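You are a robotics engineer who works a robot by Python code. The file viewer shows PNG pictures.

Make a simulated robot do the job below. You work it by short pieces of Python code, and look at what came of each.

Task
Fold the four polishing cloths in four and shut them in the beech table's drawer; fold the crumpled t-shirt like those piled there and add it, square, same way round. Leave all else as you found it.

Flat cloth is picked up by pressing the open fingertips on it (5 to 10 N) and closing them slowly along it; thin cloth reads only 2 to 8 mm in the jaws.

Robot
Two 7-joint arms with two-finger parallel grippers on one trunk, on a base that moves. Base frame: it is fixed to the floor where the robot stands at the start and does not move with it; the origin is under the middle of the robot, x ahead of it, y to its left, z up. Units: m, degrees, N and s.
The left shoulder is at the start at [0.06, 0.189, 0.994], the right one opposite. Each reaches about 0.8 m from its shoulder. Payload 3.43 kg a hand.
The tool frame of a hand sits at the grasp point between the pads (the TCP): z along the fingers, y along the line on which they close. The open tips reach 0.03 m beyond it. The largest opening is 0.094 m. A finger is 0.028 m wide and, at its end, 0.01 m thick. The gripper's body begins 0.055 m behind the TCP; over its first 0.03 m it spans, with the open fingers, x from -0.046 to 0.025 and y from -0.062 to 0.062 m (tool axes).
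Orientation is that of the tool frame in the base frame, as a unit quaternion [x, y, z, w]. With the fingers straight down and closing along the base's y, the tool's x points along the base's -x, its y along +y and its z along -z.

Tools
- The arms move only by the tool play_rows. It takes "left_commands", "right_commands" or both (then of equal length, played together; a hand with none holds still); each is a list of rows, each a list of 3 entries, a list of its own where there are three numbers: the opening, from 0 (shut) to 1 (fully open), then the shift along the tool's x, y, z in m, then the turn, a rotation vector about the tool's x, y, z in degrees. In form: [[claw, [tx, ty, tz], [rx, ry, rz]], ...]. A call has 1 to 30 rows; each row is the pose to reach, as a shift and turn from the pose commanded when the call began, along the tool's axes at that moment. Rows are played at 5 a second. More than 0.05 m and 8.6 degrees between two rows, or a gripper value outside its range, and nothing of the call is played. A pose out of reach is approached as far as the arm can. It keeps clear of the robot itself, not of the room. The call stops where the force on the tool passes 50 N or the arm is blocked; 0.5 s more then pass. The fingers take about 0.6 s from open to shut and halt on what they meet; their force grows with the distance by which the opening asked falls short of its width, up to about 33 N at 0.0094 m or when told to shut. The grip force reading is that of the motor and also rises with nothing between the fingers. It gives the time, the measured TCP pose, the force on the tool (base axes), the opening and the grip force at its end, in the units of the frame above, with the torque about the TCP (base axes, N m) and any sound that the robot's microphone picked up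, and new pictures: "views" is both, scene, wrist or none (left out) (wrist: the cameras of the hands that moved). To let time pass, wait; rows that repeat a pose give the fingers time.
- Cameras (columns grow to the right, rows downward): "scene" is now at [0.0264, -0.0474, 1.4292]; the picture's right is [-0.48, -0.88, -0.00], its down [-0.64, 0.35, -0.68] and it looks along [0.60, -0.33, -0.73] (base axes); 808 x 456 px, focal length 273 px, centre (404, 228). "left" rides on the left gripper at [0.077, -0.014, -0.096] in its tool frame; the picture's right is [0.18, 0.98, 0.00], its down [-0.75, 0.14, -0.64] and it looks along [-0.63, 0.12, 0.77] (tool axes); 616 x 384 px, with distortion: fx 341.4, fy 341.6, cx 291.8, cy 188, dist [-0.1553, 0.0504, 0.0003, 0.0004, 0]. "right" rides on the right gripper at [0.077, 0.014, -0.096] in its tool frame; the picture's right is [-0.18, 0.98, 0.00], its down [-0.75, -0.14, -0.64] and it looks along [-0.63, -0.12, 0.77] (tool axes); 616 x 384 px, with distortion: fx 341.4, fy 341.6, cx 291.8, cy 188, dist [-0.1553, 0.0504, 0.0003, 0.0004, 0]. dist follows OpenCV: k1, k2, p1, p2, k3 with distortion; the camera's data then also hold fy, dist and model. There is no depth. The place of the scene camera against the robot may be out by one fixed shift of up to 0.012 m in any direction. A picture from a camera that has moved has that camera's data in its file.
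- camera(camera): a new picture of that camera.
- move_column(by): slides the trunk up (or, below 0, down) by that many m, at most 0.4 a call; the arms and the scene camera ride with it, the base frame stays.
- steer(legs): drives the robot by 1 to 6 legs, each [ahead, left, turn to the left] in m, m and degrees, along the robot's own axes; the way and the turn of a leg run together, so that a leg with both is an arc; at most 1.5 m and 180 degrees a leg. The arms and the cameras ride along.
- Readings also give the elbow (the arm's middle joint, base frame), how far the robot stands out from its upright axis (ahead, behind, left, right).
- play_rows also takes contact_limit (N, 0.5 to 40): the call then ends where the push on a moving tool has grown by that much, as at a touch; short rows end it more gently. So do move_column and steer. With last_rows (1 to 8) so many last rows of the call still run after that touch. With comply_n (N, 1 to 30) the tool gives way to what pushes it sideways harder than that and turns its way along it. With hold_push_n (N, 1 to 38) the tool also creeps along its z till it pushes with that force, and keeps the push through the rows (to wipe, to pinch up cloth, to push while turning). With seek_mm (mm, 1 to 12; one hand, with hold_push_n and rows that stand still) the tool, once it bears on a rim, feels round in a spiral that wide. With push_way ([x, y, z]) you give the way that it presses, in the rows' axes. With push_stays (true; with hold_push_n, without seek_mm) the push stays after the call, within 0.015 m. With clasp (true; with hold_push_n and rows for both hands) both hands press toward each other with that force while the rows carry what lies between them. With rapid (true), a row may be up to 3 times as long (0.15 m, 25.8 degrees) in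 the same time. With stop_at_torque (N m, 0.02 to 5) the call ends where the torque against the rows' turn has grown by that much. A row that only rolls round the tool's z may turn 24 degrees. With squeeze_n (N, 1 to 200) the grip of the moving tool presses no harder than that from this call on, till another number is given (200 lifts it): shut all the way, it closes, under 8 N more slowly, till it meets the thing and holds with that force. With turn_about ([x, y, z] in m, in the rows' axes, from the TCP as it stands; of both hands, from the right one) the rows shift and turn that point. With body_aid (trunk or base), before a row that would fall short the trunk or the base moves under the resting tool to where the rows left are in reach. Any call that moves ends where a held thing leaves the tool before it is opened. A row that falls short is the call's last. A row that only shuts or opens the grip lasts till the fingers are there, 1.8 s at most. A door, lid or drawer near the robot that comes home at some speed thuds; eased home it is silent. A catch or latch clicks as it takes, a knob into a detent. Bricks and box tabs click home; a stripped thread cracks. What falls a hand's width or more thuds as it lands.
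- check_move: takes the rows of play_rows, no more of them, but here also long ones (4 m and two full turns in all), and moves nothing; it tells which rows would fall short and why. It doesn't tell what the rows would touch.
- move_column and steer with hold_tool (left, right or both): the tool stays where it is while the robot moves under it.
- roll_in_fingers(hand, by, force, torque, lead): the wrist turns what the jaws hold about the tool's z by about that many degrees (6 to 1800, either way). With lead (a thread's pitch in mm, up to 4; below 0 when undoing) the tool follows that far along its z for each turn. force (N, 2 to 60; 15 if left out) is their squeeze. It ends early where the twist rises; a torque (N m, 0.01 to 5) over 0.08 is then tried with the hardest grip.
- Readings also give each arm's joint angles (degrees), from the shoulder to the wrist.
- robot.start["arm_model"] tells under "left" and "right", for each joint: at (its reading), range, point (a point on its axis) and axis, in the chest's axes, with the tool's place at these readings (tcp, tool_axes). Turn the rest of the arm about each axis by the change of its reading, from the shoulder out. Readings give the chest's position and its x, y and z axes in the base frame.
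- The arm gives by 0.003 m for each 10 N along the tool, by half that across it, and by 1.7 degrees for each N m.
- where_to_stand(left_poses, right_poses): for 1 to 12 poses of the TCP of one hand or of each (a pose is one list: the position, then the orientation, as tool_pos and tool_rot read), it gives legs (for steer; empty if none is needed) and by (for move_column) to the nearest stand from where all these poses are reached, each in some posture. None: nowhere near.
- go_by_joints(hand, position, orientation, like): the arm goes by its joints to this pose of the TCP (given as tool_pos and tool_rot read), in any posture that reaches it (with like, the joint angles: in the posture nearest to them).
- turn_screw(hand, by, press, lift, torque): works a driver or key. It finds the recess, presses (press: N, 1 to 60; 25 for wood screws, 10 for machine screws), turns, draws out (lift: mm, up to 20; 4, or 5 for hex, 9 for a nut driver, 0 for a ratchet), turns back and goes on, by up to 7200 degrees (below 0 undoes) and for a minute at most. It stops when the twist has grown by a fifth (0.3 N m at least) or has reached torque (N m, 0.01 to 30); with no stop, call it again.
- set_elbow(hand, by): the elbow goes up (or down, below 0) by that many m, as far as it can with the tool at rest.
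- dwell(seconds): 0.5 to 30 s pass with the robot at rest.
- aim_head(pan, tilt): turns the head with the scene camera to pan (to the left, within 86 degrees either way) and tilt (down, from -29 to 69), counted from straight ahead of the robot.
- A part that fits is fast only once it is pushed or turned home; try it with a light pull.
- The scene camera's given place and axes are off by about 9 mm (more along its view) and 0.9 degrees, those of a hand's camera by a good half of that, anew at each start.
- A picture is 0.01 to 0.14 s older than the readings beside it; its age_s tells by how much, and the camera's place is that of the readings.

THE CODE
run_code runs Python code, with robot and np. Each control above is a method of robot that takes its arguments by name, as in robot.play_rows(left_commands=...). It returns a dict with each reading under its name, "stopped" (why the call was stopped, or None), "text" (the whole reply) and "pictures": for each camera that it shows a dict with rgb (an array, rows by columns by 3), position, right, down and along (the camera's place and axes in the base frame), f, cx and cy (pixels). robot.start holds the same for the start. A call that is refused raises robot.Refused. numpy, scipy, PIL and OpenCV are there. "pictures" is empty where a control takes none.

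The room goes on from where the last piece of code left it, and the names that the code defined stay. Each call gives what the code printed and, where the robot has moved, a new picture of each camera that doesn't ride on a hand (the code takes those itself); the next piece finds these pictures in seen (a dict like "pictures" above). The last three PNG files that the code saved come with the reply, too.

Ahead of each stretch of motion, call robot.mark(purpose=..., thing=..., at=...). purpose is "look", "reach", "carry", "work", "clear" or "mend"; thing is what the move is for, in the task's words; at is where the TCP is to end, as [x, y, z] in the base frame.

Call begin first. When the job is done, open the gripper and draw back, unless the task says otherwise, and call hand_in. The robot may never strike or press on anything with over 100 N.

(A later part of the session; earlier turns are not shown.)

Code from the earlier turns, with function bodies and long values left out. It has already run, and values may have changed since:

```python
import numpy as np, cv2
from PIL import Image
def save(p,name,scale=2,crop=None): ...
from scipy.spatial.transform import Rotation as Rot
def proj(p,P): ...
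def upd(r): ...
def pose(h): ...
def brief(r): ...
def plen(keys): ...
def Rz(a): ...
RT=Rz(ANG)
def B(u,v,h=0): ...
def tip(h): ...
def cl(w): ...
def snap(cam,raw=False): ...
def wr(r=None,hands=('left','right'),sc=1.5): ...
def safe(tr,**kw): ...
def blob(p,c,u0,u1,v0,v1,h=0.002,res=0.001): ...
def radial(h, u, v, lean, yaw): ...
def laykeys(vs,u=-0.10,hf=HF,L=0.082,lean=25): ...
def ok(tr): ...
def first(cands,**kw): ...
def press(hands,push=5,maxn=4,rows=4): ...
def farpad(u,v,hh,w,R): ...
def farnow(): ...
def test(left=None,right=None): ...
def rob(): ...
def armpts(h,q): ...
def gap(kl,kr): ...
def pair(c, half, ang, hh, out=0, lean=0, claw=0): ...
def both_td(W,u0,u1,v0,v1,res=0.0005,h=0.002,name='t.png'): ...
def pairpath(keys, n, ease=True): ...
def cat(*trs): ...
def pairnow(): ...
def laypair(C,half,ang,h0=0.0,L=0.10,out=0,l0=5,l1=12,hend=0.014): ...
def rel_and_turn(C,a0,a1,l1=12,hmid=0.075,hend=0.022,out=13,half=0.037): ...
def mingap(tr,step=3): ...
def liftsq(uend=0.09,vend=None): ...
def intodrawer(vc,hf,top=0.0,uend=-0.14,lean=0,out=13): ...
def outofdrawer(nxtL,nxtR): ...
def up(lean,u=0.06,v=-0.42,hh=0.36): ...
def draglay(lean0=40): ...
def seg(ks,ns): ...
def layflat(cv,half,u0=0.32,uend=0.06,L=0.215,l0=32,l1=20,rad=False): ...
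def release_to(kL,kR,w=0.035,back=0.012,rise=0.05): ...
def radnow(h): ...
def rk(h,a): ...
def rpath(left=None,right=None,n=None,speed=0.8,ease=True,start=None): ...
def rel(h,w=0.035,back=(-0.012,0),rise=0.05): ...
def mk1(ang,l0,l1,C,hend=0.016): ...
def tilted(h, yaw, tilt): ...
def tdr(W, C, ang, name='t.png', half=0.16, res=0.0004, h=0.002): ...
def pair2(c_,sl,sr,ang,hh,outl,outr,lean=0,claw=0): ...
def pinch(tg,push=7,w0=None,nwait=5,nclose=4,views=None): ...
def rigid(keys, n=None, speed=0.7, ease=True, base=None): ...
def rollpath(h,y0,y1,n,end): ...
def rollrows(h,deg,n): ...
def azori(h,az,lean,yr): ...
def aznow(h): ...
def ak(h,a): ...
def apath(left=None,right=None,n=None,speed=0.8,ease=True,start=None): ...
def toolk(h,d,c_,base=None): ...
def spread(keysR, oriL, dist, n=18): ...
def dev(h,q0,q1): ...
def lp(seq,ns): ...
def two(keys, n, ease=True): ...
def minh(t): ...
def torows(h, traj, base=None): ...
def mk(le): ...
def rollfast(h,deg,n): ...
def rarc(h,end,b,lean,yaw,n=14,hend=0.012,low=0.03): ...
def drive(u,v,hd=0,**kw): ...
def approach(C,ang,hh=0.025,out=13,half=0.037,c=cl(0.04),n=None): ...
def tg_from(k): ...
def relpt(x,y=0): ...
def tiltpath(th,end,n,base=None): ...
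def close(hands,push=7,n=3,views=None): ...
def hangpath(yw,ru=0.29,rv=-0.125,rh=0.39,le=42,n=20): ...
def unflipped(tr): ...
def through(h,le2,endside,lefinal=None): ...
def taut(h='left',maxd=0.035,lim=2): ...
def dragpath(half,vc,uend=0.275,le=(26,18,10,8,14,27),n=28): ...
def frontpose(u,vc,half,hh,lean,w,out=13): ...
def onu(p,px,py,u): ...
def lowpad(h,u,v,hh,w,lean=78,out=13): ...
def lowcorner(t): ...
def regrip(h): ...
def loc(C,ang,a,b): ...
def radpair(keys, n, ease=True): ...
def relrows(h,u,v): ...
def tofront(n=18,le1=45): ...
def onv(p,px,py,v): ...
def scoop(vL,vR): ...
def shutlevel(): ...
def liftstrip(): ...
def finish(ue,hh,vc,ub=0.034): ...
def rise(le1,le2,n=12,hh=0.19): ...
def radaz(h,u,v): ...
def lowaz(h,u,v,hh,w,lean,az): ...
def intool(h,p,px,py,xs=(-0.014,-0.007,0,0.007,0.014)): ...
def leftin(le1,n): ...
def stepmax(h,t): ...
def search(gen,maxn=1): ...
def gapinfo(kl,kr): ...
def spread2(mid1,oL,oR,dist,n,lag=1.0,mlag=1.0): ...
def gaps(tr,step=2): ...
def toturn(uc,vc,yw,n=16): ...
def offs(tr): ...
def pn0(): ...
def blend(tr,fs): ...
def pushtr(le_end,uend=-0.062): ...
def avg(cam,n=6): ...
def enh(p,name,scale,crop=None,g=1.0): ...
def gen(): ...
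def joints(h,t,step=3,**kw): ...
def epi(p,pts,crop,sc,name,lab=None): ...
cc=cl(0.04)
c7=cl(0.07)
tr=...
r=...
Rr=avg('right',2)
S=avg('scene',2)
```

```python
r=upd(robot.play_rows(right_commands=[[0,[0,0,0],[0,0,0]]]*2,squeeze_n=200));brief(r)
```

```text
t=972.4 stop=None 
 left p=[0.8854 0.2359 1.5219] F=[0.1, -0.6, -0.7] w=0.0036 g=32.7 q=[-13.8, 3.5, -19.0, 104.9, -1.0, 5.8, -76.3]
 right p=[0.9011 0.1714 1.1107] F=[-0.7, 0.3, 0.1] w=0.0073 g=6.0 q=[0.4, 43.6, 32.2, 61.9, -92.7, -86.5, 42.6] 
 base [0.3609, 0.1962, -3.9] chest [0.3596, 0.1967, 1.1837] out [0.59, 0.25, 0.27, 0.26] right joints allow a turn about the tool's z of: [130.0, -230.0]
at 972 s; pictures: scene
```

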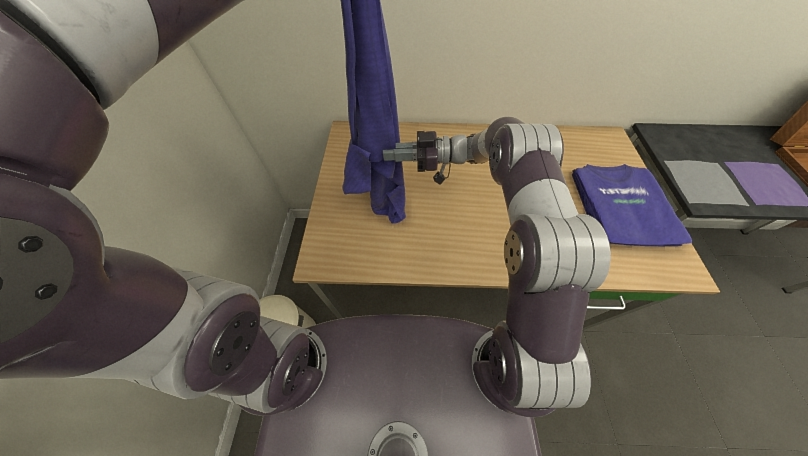

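```python
r=upd(robot.play_rows(right_commands=[[cl(0.0095),[0,0,0],[0,0,0]],[0,[0.0003,0,0],[0,0,0]],[0,[0.0003,0,0],[0,0,0]],[0,[0.0003,0,0],[0,0,0]]],squeeze_n=200));brief(r)
Rr=avg('right',2);enh(Rr,'b.png',3,(180,0,440,290))
```

```text
t=973.6 stop=None 
 left p=[0.8854 0.236  1.5219] F=[0.1, -0.7, -0.7] w=0.0036 g=32.9 q=[-13.8, 3.5, -19.0, 104.9, -1.0, 5.8, -76.3]
 right p=[0.9018 0.1712 1.1108] F=[-0.8, 0.3, 0.1] w=0.0069 g=23.0 q=[0.4, 43.7, 32.1, 61.8, -92.7, -86.5, 42.8] 
 base [0.3609, 0.1962, -3.9] chest [0.3596, 0.1967, 1.1837] out [0.59, 0.25, 0.27, 0.26] right joints allow a turn about the tool's z of: [130.0, -230.0]
at 974 s; pictures: scene, b.png
```

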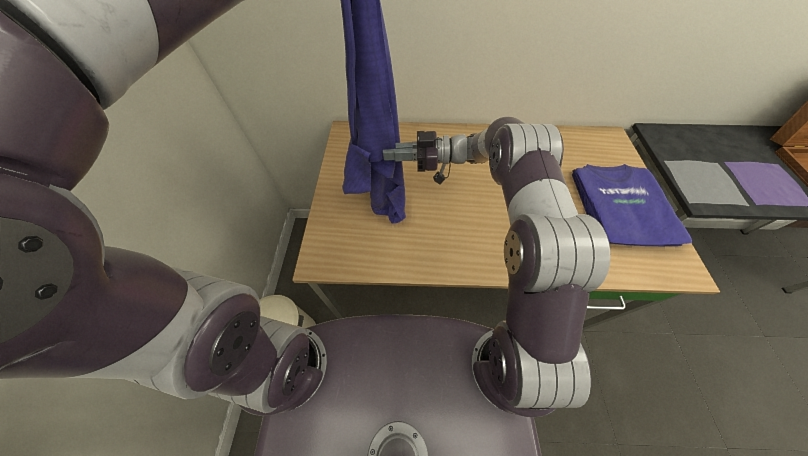

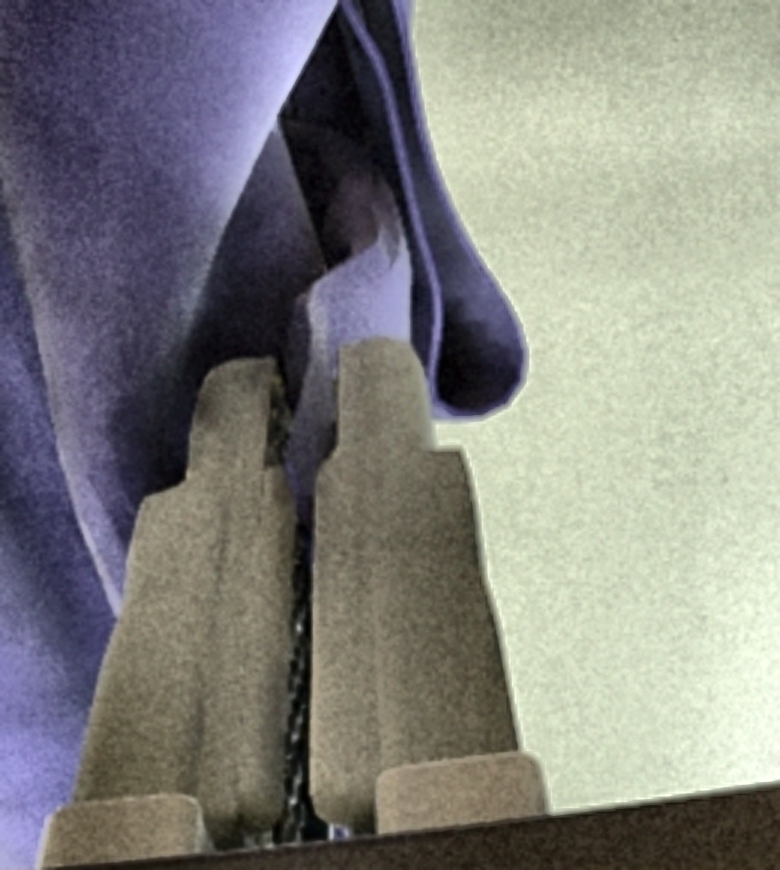

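```python
print(aznow('left'),aznow('right'),rob())
def spreadtr(hh=0.74,azr=32,azl=None,n=26,uu=0.25,le=85,vc=0.17):
    aL=aznow('left');aR=aznow('right');outL=[];outR=[]
    t=np.arange(1,n+1)/n;t=0.6*t+0.4*(3*t*t-2*t**3)
    for x in t:
        pl=np.array(aL[:3])+(np.array([uu,vc+0.2,hh])-aL[:3])*x
        d0=np.array(aR[:3])-aL[:3];th0=np.arctan2(-d0[1],-d0[2]);th=th0+(np.pi/2-th0)*x
        D=0.411-0.011*x-0.025*np.sin(np.pi*x)
        pr=pl+[d0[0]*(1-x),-D*np.sin(th),-D*np.cos(th)]
        al=radaz('left',*pl[:2]) if azl is None else aL[3]+(azl-aL[3])*x
        outL.append(ak('left',[*pl,al,aL[4]+(le-aL[4])*x,aL[5]+(0-aL[5])*x,0]))
        outR.append(ak('right',[*pr,aR[3]+(azr-aR[3])*x,aR[4]+(le-aR[4])*x,aR[5]*(1-x),0]))
    return {'left':outL,'right':outR}
for kw in (dict(),dict(azl=-32),dict(azr=20,azl=-25)):
    tr=spreadtr(**kw);print(kw,[stepmax(h,t) for h,t in tr.items()],ok(tr)[1][:300])
    for h in tr: print(joints(h,tr[h],9))
```

```text
[np.float64(0.24128730044493096), np.float64(0.28014725033350263), np.float64(0.7171157204943027), np.float64(-12.683013298656201), np.float64(84.67475420850744), np.float64(12.63722353890114), np.float64(0.0)] [np.float64(0.23399894914972078), np.float64(0.25349611912152464), np.float64(0.3065425108808571), np.float64(90.25276088413432), np.float64(85.68443399801119), np.float64(-90.33746334306878), 0] [-0.3069  0.2013  1.1   ]
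{} [np.float64(0.0834446062379908), np.float64(0.5546287232000251)] every row is in reach
[(0, [-14, 4, -19, 105, -1, 6, -77], np.float64(0.0), np.float64(0.0)), (9, [-10, 3, -19, 104, -1, 7, -81], np.float64(0.0), np.float64(0.0)), (18, [-6, 4, -19, 102, 0, 9, -87], np.float64(0.0), np.float64(0.0)), (25, [-4, 4, -19, 100, 0, 10, -90], np.float64(0.0), np.float64(0.0))]
[(0, [2, 42, 32, 63, -93, -87, 40], np.float64(0.0), np.float64(0.0)), (9, [20, 19, 38, 76, -92, -86, 15], np.float64(0.0), np.float64(0.0)), (18, [32, 0, 30, 75, -91, -76, 6], np.float64(0.0), np.float64(0.0)), (25, [31, 0, 18, 62, -101, -63, 13], np.float64(0.0), np.float64(0.0))]
{'azl': -32} [np.float64(0.1287797642088818), np.float64(0.5546287232000251)] every row is in reach
[(0, [-13, 4, -19, 105, 10, 6, -88], np.float64(0.0), np.float64(0.0)), (9, [-1, 7, -24, 104, 69, 21, -151], np.float64(0.0), np.float64(0.0)), (18, [11, 12, -24, 98, 77, 41, -164], np.float64(0.0), np.float64(0.0)), (25, [17, 16, -25, 92, 78, 52, -168], np.float64(0.0), np.float64(0.0))]
[(0, [2, 42, 32, 63, -93, -87, 40], np.float64(0.0), np.float64(0.0)), (9, [20, 19, 38, 76, -92, -86, 15], np.float64(0.0), np.float64(0.0)), (18, [32, 0, 30, 75, -91, -76, 6], np.float64(0.0), np.float64(0.0)), (25, [31, 0, 18, 62, -101, -63, 13], np.float64(0.0), np.float64(0.0))]
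{'azr': 20, 'azl': -25} [np.float64(0.09879665683001948), np.float64(0.5889622897438914)] every row is in reach
[(0, [-13, 4, -19, 105, 7, 6, -85], np.float64(0.0), np.float64(0.0)), (9, [-3, 6, -22, 104, 63, 17, -146], np.float64(0.0), np.float64(0.0)), (18, [8, 10, -24, 100, 74, 32, -161], np.float64(0.0), np.float64(0.0)), (25, [14, 12, -25, 97, 76, 41, -165], np.float64(0.0), np.float64(0.0))]
[(0, [2, 42, 32, 64, -92, -86, 40], np.float64(0.0), np.float64(0.0)), (9, [20, 16, 39, 80, -89, -83, 12], np.float64(0.0), np.float64(0.0)), (18, [30, -7, 31, 83, -87, -65, 4], np.float64(0.0), np.float64(0.0)), (25, [25, -8, 18, 72, -105, -46, 16], np.float64(0.0), np.float64(0.0))]
at 974 s; pictures: scene
```

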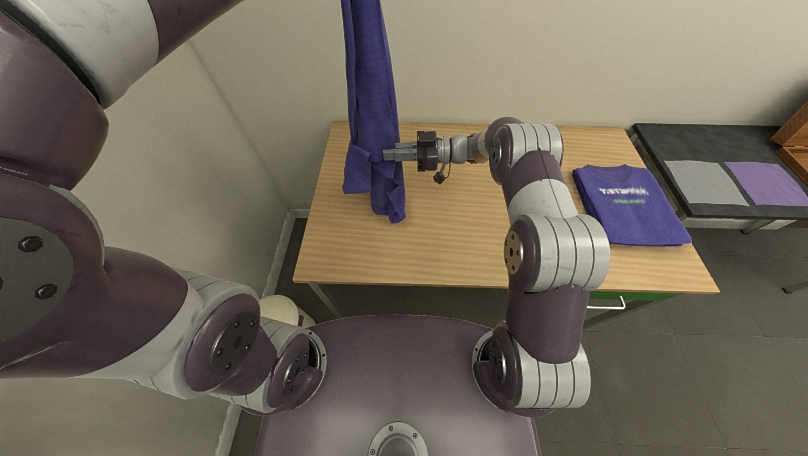

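```python
def spreadtr(hh=0.74,n=26,uu=0.25,le=82,vc=0.19,x0=0.5,lm=12):
    aL=aznow('left');aR=aznow('right');outL=[];outR=[]
    t=np.arange(1,n+1)/n;t=0.6*t+0.4*(3*t*t-2*t**3);off0=aR[3]-radaz('right',*aR[:2])
    for x in t:
        pl=np.array(aL[:3])+(np.array([uu,vc+0.2,hh])-aL[:3])*x
        d0=np.array(aR[:3])-aL[:3];th0=np.arctan2(-d0[1],-d0[2]);th=th0+(np.pi/2-th0)*x
        D=0.411-0.011*x-0.025*np.sin(np.pi*x)
        pr=pl+[d0[0]*(1-x),-D*np.sin(th),-D*np.cos(th)]
        outL.append(ak('left',[*pl,radaz('left',*pl[:2]),aL[4]+(le-aL[4])*x,aL[5]+(0-aL[5])*x,0]))
        outR.append(ak('right',[*pr,radaz('right',*pr[:2])+off0*max(0,1-x/x0),aR[4]+(le-aR[4])*x+lm*np.sin(np.pi*x),aR[5]*(1-x),0]))
    return {'left':outL,'right':outR}
for kw in (dict(),dict(x0=0.6),dict(x0=0.6,lm=5)):
    tr=spreadtr(**kw);print(kw,[stepmax(h,t) for h,t in tr.items()],ok(tr)[1][:300])
    for x in joints('right',tr['right'],3): print('  ',x[:2])
```

```text
{} [np.float64(0.09817273229955951), np.float64(1.0366130973410517)] every row is in reach
   (0, [2, 40, 35, 66, -90, -85, 38])
   (3, [6, 26, 44, 79, -77, -82, 20])
   (6, [9, 11, 51, 93, -59, -79, 1])
   (9, [6, -4, 53, 106, -33, -74, -19])
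   (12, [-4, -13, 46, 114, 0, -63, -45])
   (15, [0, -15, 31, 118, 0, -48, -57])
   (18, [3, -17, 20, 113, 0, -28, -69])
   (21, [4, -15, 13, 103, -1, -7, -79])
   (24, [4, -10, 6, 90, 0, 11, -88])
   (25, [4, -8, 4, 86, 0, 16, -90])
{'x0': 0.6} [np.float64(0.09817273229955951), np.float64(0.9375977173851824)] every row is in reach
   (0, [2, 40, 35, 65, -90, -86, 38])
   (3, [7, 28, 43, 76, -80, -83, 22])
   (6, [11, 14, 50, 89, -65, -81, 4])
   (9, [11, -1, 53, 101, -46, -76, -13])
   (12, [5, -14, 48, 111, -22, -63, -32])
   (15, [0, -17, 34, 116, 0, -47, -57])
   (18, [3, -17, 22, 112, 0, -28, -69])
   (21, [4, -16, 14, 102, -1, -7, -79])
   (24, [4, -10, 7, 90, 0, 11, -88])
   (25, [4, -9, 5, 85, 0, 16, -90])
{'x0': 0.6, 'lm': 5} [np.float64(0.09817273229955951), np.float64(0.8898783356937746)] every row is in reach
   (0, [2, 40, 35, 65, -91, -85, 38])
   (3, [7, 27, 42, 77, -81, -81, 23])
   (6, [11, 11, 48, 90, -68, -76, 7])
   (9, [11, -5, 50, 102, -50, -67, -8])
   (12, [6, -16, 45, 111, -26, -52, -28])
   (15, [0, -17, 29, 116, 0, -36, -57])
   (18, [3, -17, 20, 110, 0, -19, -69])
   (21, [4, -15, 14, 100, -2, -2, -77])
   (24, [4, -11, 8, 88, 0, 12, -88])
   (25, [4, -10, 7, 84, 0, 16, -90])
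at 974 s; pictures: scene
```

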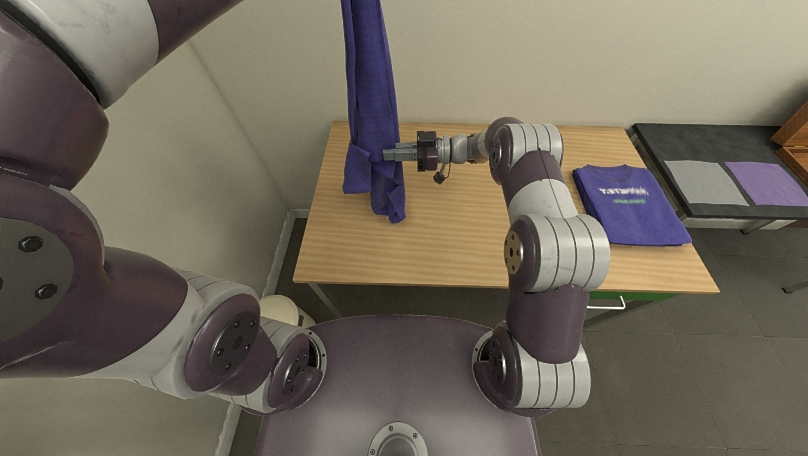

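```python
tr=spreadtr(x0=0.6,lm=5)
robot.mark(purpose='work',thing='crumpled t-shirt',at=[float(x) for x in tr['right'][-1][0]])
r=safe(tr);W=wr();S=snap('scene');save(S,'s.png',2)
```

```text
t=979.2 stop=None 
 left p=[0.9031 0.3385 1.5457] F=[0.1, -0.9, -0.1] w=0.0036 g=33.0 q=[-0.9, 4.9, -19.8, 97.2, 1.8, 15.6, -91.6]
 right p=[ 0.8659 -0.0583  1.5455] F=[-0.4, 0.9, -0.4] w=0.0069 g=22.9 q=[3.6, -8.9, 4.8, 86.0, -1.4, 16.0, -88.4] 
 base [0.3609, 0.1962, -3.9] chest [0.3585, 0.1968, 1.1833] out [0.57, 0.25, 0.29, 0.31] left joints allow a turn about the tool's z of: [80.0, -260.0] right joints allow a turn about the tool's z of: [260.0, -80.0]
tips [0.2506 0.3902 0.7395] [ 0.248  -0.0097  0.7394]
at 981 s; pictures: scene, w.png, s.png
```

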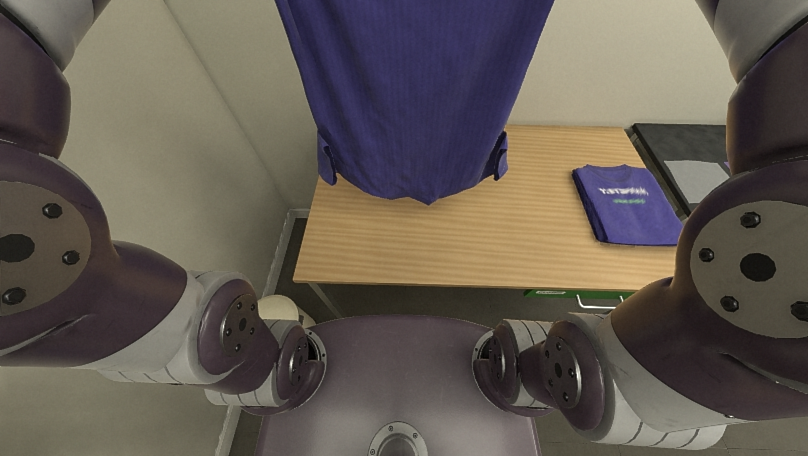

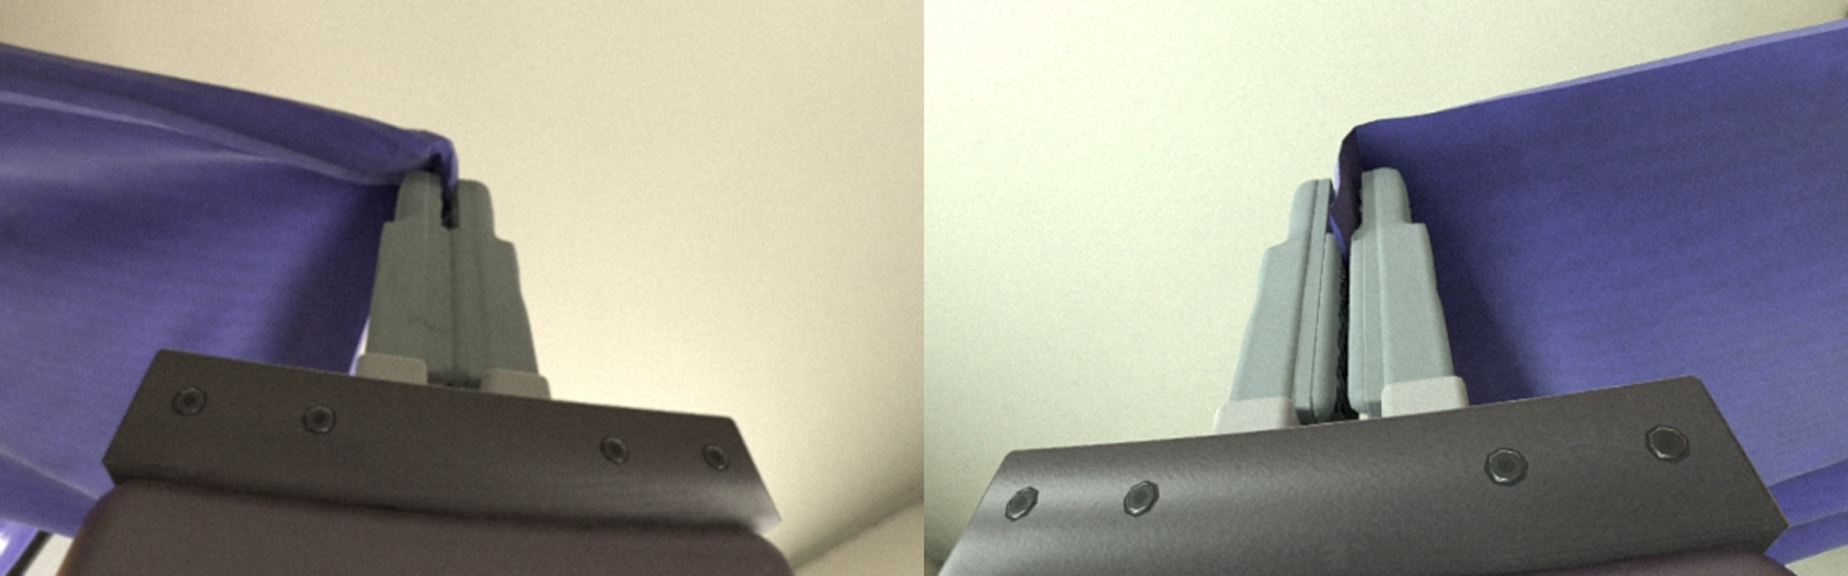

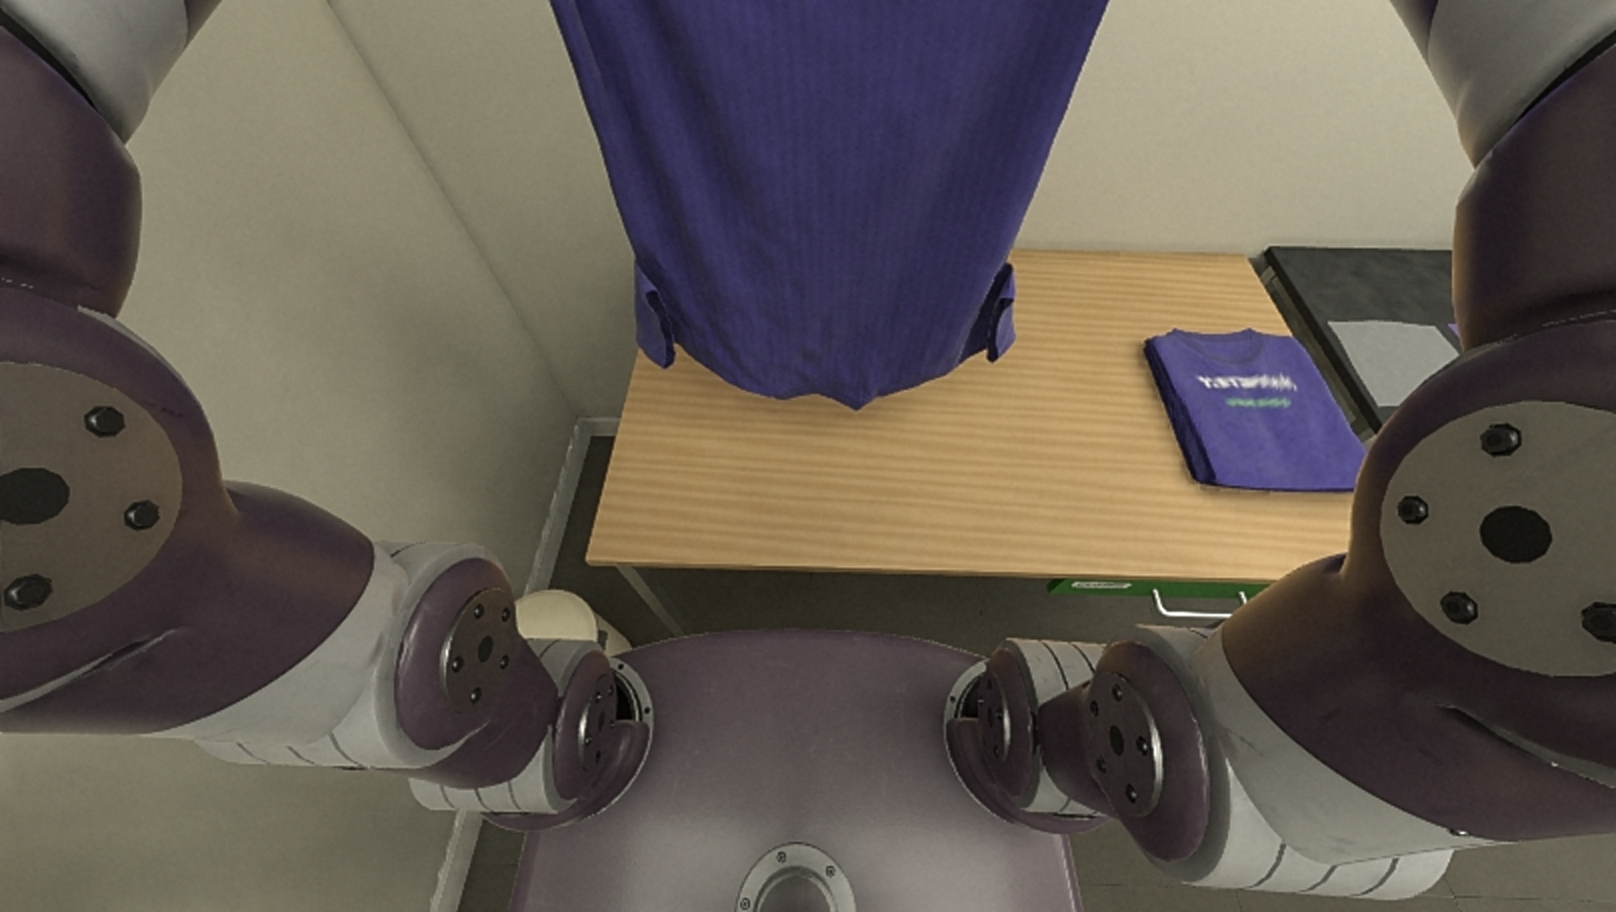

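```python
S=avg('scene',4)
def planeview(p,name,u,v0,v1,h0,h1,res=0.0008):
    vs=np.arange(v1,v0,-res);hs=np.arange(h1,h0,-res);V,H=np.meshgrid(vs,hs)
    P=np.array(B(0,0,0))+np.stack([np.full_like(V,u),V,H],-1)@RT.T
    xy=proj(p,P.reshape(-1,3)).reshape(*V.shape,2).astype(np.float32)
    im=enh(cv2.remap(p['rgb'],xy[...,0],xy[...,1],cv2.INTER_CUBIC),None,1).copy()
    for v in np.arange(np.ceil(v0/0.05)*0.05,v1,0.05):
        x=int((v1-v)/res);im[:,x:x+1]=im[:,x:x+1]*0.7+76;cv2.putText(im,'%.2f'%v,(x-15,12),0,0.4,(255,255,0),1)
    for h in np.arange(np.ceil(h0/0.05)*0.05,h1,0.05):
        y=int((h1-h)/res);im[y:y+1]=im[y:y+1]*0.7+76;cv2.putText(im,'%.2f'%h,(0,y),0,0.4,(255,255,0),1)
    Image.fromarray(im).save(name)
planeview(S,'p.png',0.26,-0.15,0.53,0,0.68,0.0007)
L=avg('left',3);Rr=avg('right',3);enh(np.concatenate([L['rgb'],Rr['rgb']],1),'w.png',1.5)
```

```text
at 982 s; pictures: p.png, w.png
```

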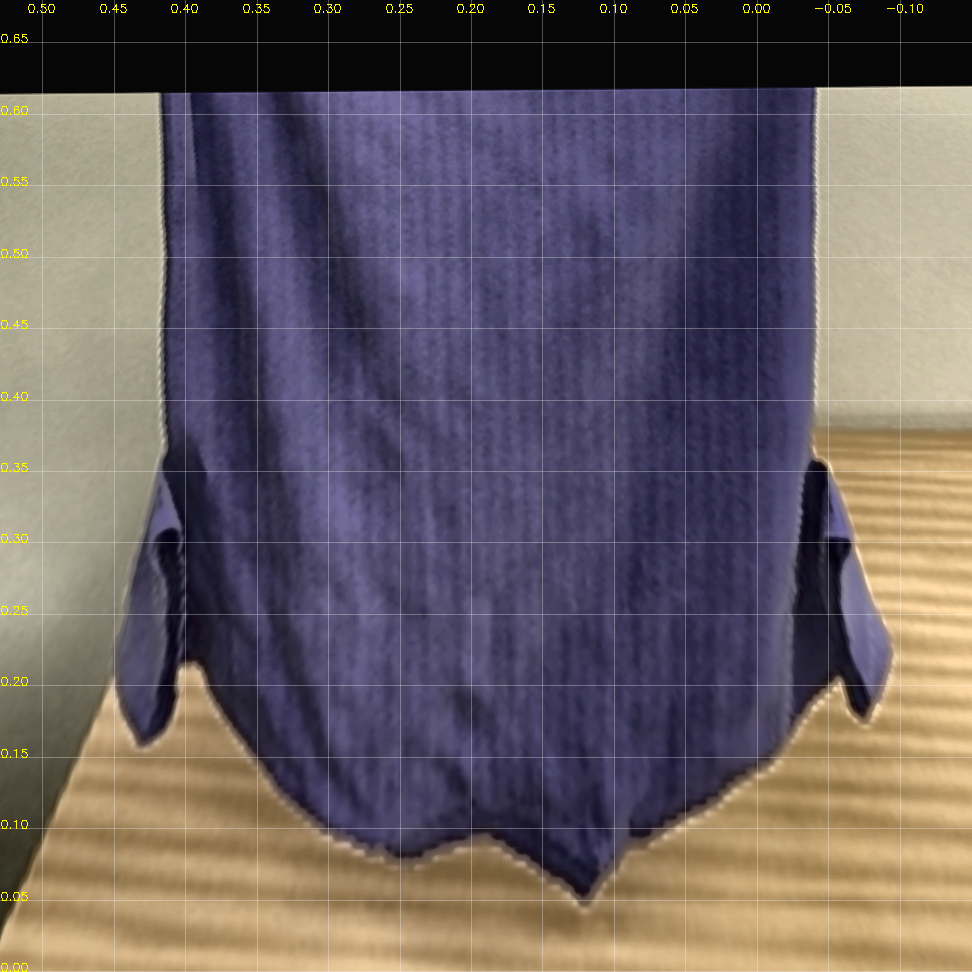

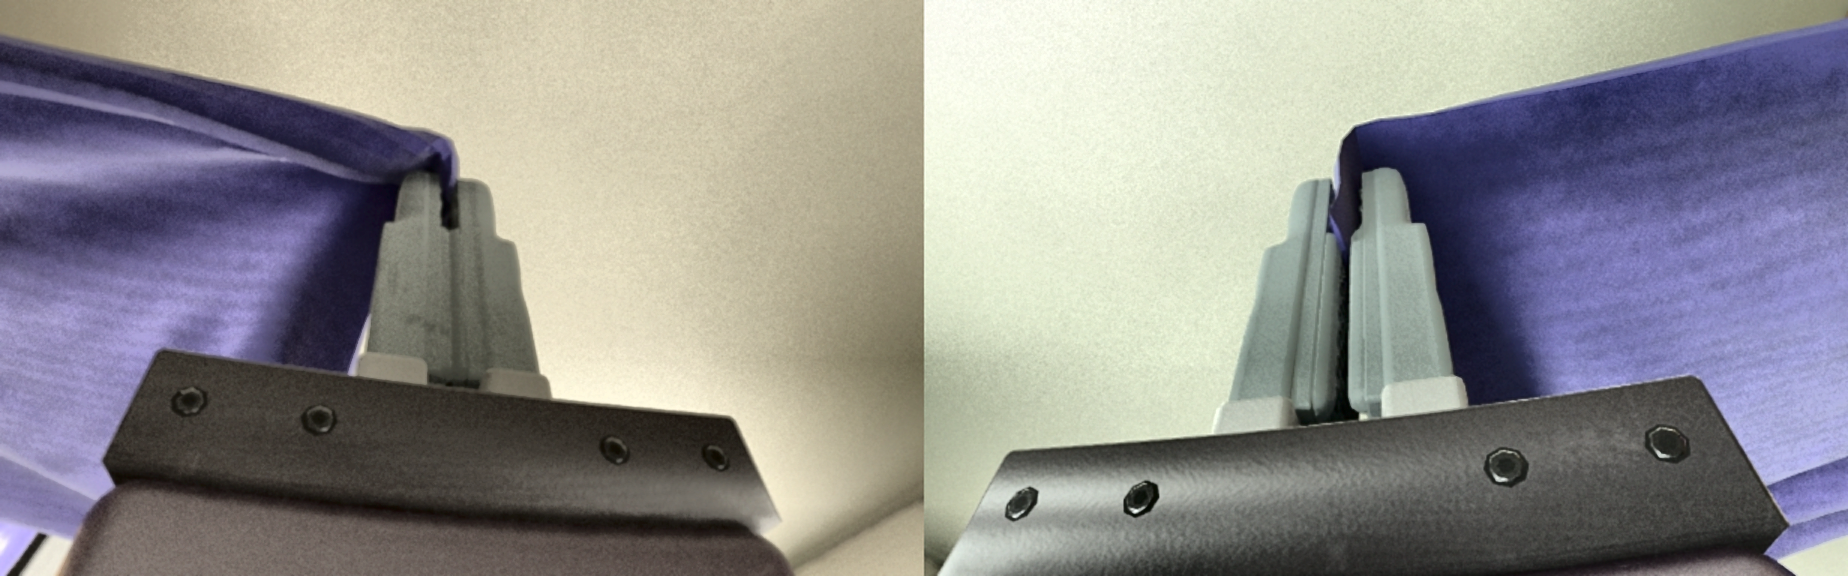

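```python
def torob(stand,u,v):
    return Rz(-stand[2])[:2,:2]@(np.array([u,v])-stand[:2])
def fromrob(stand,xy):
    return np.array(stand[:2])+Rz(stand[2])[:2,:2]@np.array(xy)
def keynow(stand,k):
    # rk key [u,v,h,lean,yaw,claw] meant for the stand -> the same arm pose at the present stand
    p=rob();xy=fromrob(p,torob(np.array(stand),k[0],k[1]));return [xy[0],xy[1],k[2],k[3],k[4]-stand[2]+p[2],k[5]]
for hd in (35,45,55):
  for v0 in (-0.40,-0.45):
    st=(-0.35,v0,hd)
    kl=keynow(st,[0.04,-0.30,0.73,70,90,0]);kr=keynow(st,[0.44,-0.30,0.73,66,90,0])
    tr=rpath(left=[kl],right=[kr],n=24)
    d=[np.linalg.norm((a[0]+0.03*a[1][:,2])-(b[0]+0.03*b[1][:,2])) for a,b in zip(tr['left'],tr['right'])]
    print(st,ok(tr)[1][:330],joints('left',tr['left'],6)[-1],joints('right',tr['right'],6)[-1],round(min(d),3),gaps(tr,4)[0])
```

```text
(-0.35, -0.4, 35) right hand would fall short: row 18, 19, 20, 21, 22, 23, 24 (row 18: joint 6 at its end (1 is at the shoulder); short by 0.006 m and 2.0 degrees; the last pose is in reach with the trunk moved by 0.15 m; with body_aid the robot looks for a place from which the rows are in reach) (23, [-46, 3, -21, 92, 0, 36, 11], np.float64(0.0), np.float64(0.0)) (23, [16, 47, -12, 20, 0, 54, -161], np.float64(0.0243), np.float64(6.2)) 0.352 [0.257, 0.256, 0.23, 0.176, 0.134, 0.105]
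(-0.35, -0.45, 35) right hand would fall short: row 17, 18, 19, 20, 21, 22, 23, 24 (row 17: joint 6 at its end (1 is at the shoulder); short by 0.008 m and 2.0 degrees; the last pose is in reach with the trunk moved by 0.2 m; with body_aid the robot looks for a place from which the rows are in reach) (23, [-40, 2, -21, 93, 0, 36, 5], np.float64(0.0), np.float64(0.0)) (23, [12, 48, -12, 20, 0, 50, -157], np.float64(0.0322), np.float64(8.0)) 0.352 [0.257, 0.257, 0.233, 0.184, 0.148, 0.133]
(-0.35, -0.4, 45) right hand would fall short: row 20, 21, 22, 23, 24 (row 20: joint 6 at its end (1 is at the shoulder); short by 0.006 m and 1.0 degrees; the last pose is in reach with the trunk moved by 0.15 m; with body_aid the robot looks for a place from which the rows are in reach) (23, [-54, 8, -22, 87, 0, 36, 9], np.float64(0.0), np.float64(0.0)) (23, [28, 42, -12, 25, 0, 55, -163], np.float64(0.013), np.float64(4.0)) 0.368 [0.257, 0.256, 0.235, 0.176, 0.122, 0.095]
(-0.35, -0.45, 45) right hand would fall short: row 19, 20, 21, 22, 23, 24 (row 19: joint 6 at its end (1 is at the shoulder); short by 0.008 m and 2.0 degrees; the last pose is in reach with the trunk moved by 0.15 m; with body_aid the robot looks for a place from which the rows are in reach) (23, [-48, 7, -21, 88, 0, 36, 3], np.float64(0.0), np.float64(0.0)) (23, [23, 46, -12, 20, 0, 55, -159], np.float64(0.0199), np.float64(5.3)) 0.368 [0.257, 0.256, 0.239, 0.182, 0.143, 0.117]
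(-0.35, -0.4, 55) right hand would fall short: row 22, 23, 24 (row 22: joint 6 at its end (1 is at the shoulder); short by 0.007 m and 1.0 degrees; the last pose is in reach with the trunk moved by 0.1 m; with body_aid the robot looks for a place from which the rows are in reach) (23, [-61, 11, -18, 80, 0, 37, 6], np.float64(0.0), np.float64(0.0)) (23, [40, 38, -12, 31, 0, 55, -165], np.float64(0.0062), np.float64(2.2)) 0.38 [0.257, 0.254, 0.234, 0.168, 0.112, 0.079]
(-0.35, -0.45, 55) right hand would fall short: row 21, 22, 23, 24 (row 21: joint 6 at its end (1 is at the shoulder); short by 0.01 m and 2.0 degrees; the last pose is in reach with the trunk moved by 0.1 m; with body_aid the robot looks for a place from which the rows are in reach) (23, [-56, 13, -22, 82, 0, 37, 1], np.float64(0.0), np.float64(0.0)) (23, [36, 41, -12, 27, 0, 55, -161], np.float64(0.0105), np.float64(3.4)) 0.38 [0.257, 0.255, 0.243, 0.177, 0.123, 0.102]
at 982 s; pictures: scene
```

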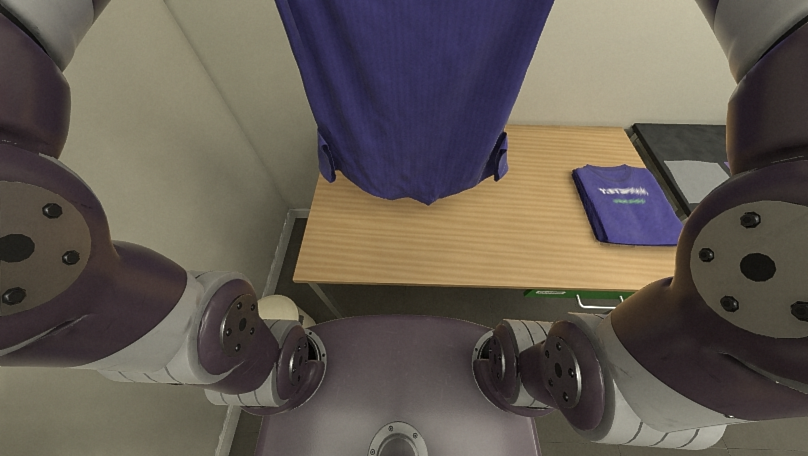

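```python
def hem(keys,n,ease=True):
    # keys: [uc,vc,ang,h,half,leanL,leanR,yawL,yawR,claw]; ang: direction of the line turned from 'left hand at +v'
    a,b=radnow('left'),radnow('right');pn=pairnow()
    k0=[pn[0],pn[1],pn[3],pn[4],pn[2],a[3],b[3],a[4],b[4],a[5]]
    ks=np.array([k0]+[list(k) for k in keys],float)
    def mk(k):
        e=Rz(k[2])[:2,:2]@np.array([0,1.]);pl=k[:2]+k[4]*e;pr=k[:2]-k[4]*e
        return [*pl,k[3],k[5],k[7],k[9]],[*pr,k[3],k[6],k[8],k[9]]
    d=[max(plen([rk('left',mk(p)[0]),rk('left',mk(q)[0])]),plen([rk('right',mk(p)[1]),rk('right',mk(q)[1])]),0.05) for p,q in zip(ks[:-1],ks[1:])]
    s=np.r_[0,np.cumsum(d)];s/=s[-1];t=np.arange(1,n+1)/n
    if ease:t=0.6*t+0.4*(3*t*t-2*t**3)
    rows=[mk(np.array([np.interp(x,s,ks[:,j]) for j in range(10)])) for x in t]
    out={}
    for j,h in enumerate(('left','right')):
        rr=[rk(h,r_[j]) for r_ in rows]
        E=Rot.from_matrix(pose(h)[1]@rk(h,radnow(h))[1].T).as_rotvec();m=max(2,min(n,int(np.ceil(np.degrees(np.linalg.norm(E))/2))))
        o=[]
        for i,(P,R,c_) in enumerate(rr):
            R2=Rot.from_rotvec(E*max(0,1-(i+1)/m)).as_matrix()@R;o.append((P+0.03*R[:,2]-0.03*R2[:,2],R2,c_))
        out[h]=o
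    return out
S1=np.array([-0.35,-0.44,50.]);p=rob();cc_=fromrob(p,torob(S1,0.24,-0.315));dh=p[2]-S1[2]
for leR in (78,82):
    tr=hem([[cc_[0],cc_[1],90+dh,0.735,0.2,70,leR,90+dh,72+dh,0]],20)
    print(cc_,[stepmax(h,t) for h,t in tr.items()],ok(tr)[1][:330],joints('left',tr['left'],6)[-1],joints('right',tr['right'],6)[-1],gaps(tr,4)[0])
```

```text
[ 0.1752 -0.1611] [np.float64(0.7241439663221108), np.float64(0.406195550439693)] every row is in reach (19, [-55, 11, -21, 83, 0, 38, 5], np.float64(0.0), np.float64(0.0)) (19, [32, 29, -5, 43, 0, 34, -144], np.float64(0.0), np.float64(0.0)) [0.257, 0.255, 0.226, 0.15, 0.098]
[ 0.1752 -0.1611] [np.float64(0.7241439663221108), np.float64(0.4094659933861612)] every row is in reach (19, [-55, 11, -21, 83, 0, 38, 5], np.float64(0.0), np.float64(0.0)) (19, [32, 25, -2, 51, 0, 24, -144], np.float64(0.0), np.float64(0.0)) [0.257, 0.255, 0.226, 0.15, 0.098]
at 982 s; pictures: scene
```

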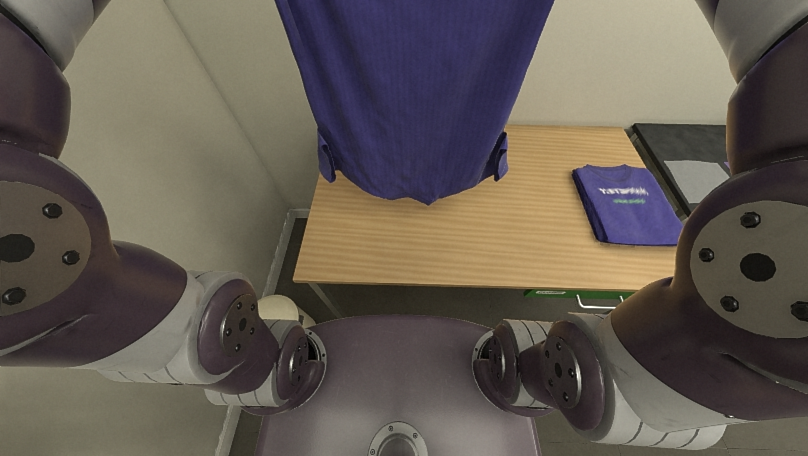

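```python
tr=hem([[cc_[0],cc_[1],90+dh,0.745,0.2,70,78,90+dh,72+dh,0]],20)
robot.mark(purpose='carry',thing='crumpled t-shirt',at=[float(x) for x in B(0.43,-0.315,0.75)])
r=safe(tr)
if r and not r['stopped']:
    S=snap('scene');save(S,'s.png',2)
# the way of the hands during the planned arc
p=rob();th=np.radians(S1[2]-p[2]);dd=Rz(-p[2])[:2,:2]@(S1[:2]-p[:2]);M=np.array([[np.sin(th),np.cos(th)-1],[1-np.cos(th),np.sin(th)]])/th;leg=np.linalg.solve(M,dd)
hl,hr=torob(p,*tip('left')[:2]),torob(p,*tip('right')[:2])
for f in np.linspace(0.001,1,6):
    a=th*f;Mf=np.array([[np.sin(a),np.cos(a)-1],[1-np.cos(a),np.sin(a)]])/th;c=p[:2]+Rz(p[2])[:2,:2]@(Mf@leg);st=np.array([*c,p[2]+np.degrees(a)])
    print(st,fromrob(st,hl),fromrob(st,hr))
```

```text
t=987.3 stop=None 
 left p=[ 0.6759 -0.0213  1.557 ] F=[0.1, -0.8, -0.5] w=0.0033 g=32.6 q=[-54.8, 9.4, -19.1, 79.6, -0.4, 39.9, 4.6]
 right p=[ 0.9033 -0.3521  1.5541] F=[-0.5, 0.7, -0.1] w=0.0069 g=22.5 q=[31.4, 32.0, -7.0, 38.9, -0.5, 38.0, -143.2] 
 base [0.3609, 0.1962, -3.9] chest [0.3587, 0.1953, 1.1839] out [0.62, 0.25, 0.28, 0.54] left joints allow a turn about the tool's z of: [170.0, -160.0] right joints allow a turn about the tool's z of: [310.0, -30.0]
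tips [ 0.0426 -0.0106  0.7448] [ 0.3065 -0.3125  0.7458]
[-0.3072  0.2008  1.1489] [ 0.0425 -0.0108] [ 0.3066 -0.3126]
[-0.3596  0.0794 10.9191] [ 0.0209 -0.0698] [ 0.3324 -0.3224]
[-0.3907 -0.0492 20.6893] [ 0.0096 -0.1316] [ 0.3594 -0.3277]
[-0.3995 -0.1812 30.4596] [ 0.009  -0.1945] [ 0.387  -0.3283]
[-0.3858 -0.3127 40.2298] [ 0.019  -0.2565] [ 0.4143 -0.3242]
[-0.35 -0.44 50.  ] [ 0.0394 -0.3159] [ 0.4405 -0.3156]
at 988 s; pictures: scene, s.png
```

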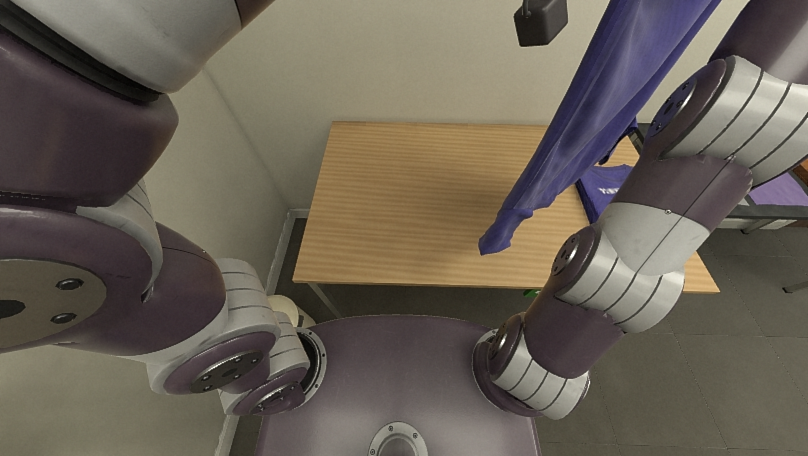

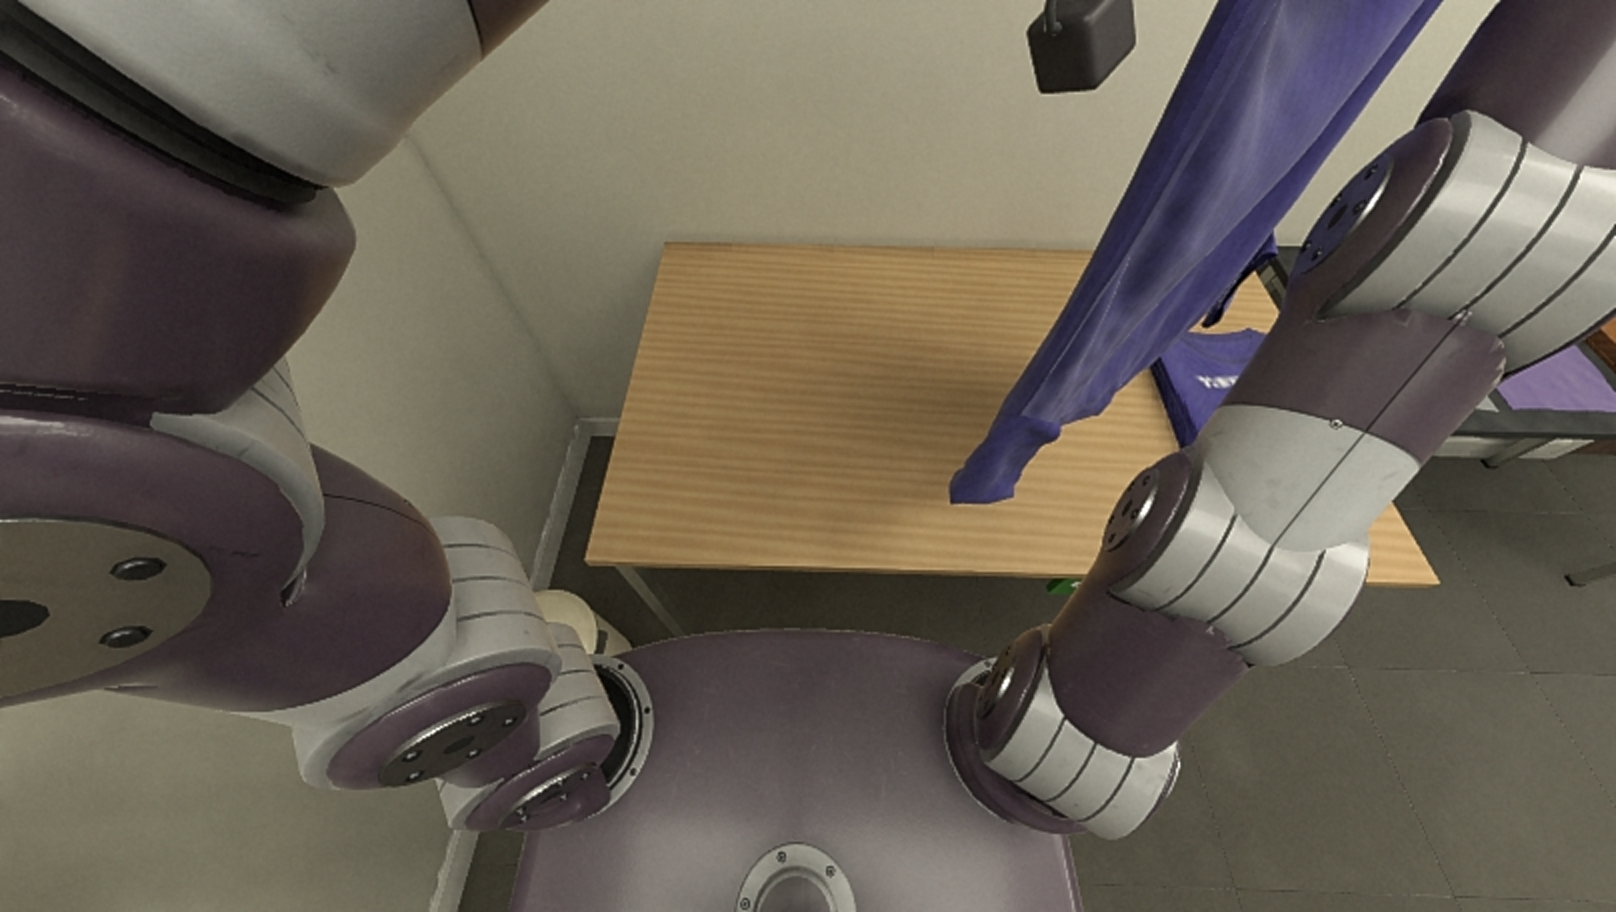

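```python
r=drive(*S1);brief(r);print(tip('left'),tip('right'))
S=snap('scene');save(S,'s.png',2)
```

```text
stopped None rob [-0.3641 -0.4491 49.1   ]
t=993.9 stop=None 
 left p=[ 0.624  -0.3572  1.5569] F=[1.4, -0.3, -0.1] w=0.0033 g=33.1 q=[-54.7, 9.4, -19.1, 79.6, -0.1, 39.9, 4.4]
 right p=[ 1.022  -0.4083  1.554 ] F=[-0.8, -0.1, -0.5] w=0.0069 g=22.5 q=[31.3, 32.0, -7.0, 38.9, -0.5, 38.0, -143.2] 
 base [0.2472, -0.4468, 44.1] chest [0.2507, -0.4494, 1.1835] out [0.62, 0.25, 0.28, 0.54]
[ 0.0315 -0.3297  0.7446] [ 0.4324 -0.3344  0.7458]
at 994 s; pictures: scene, s.png
```

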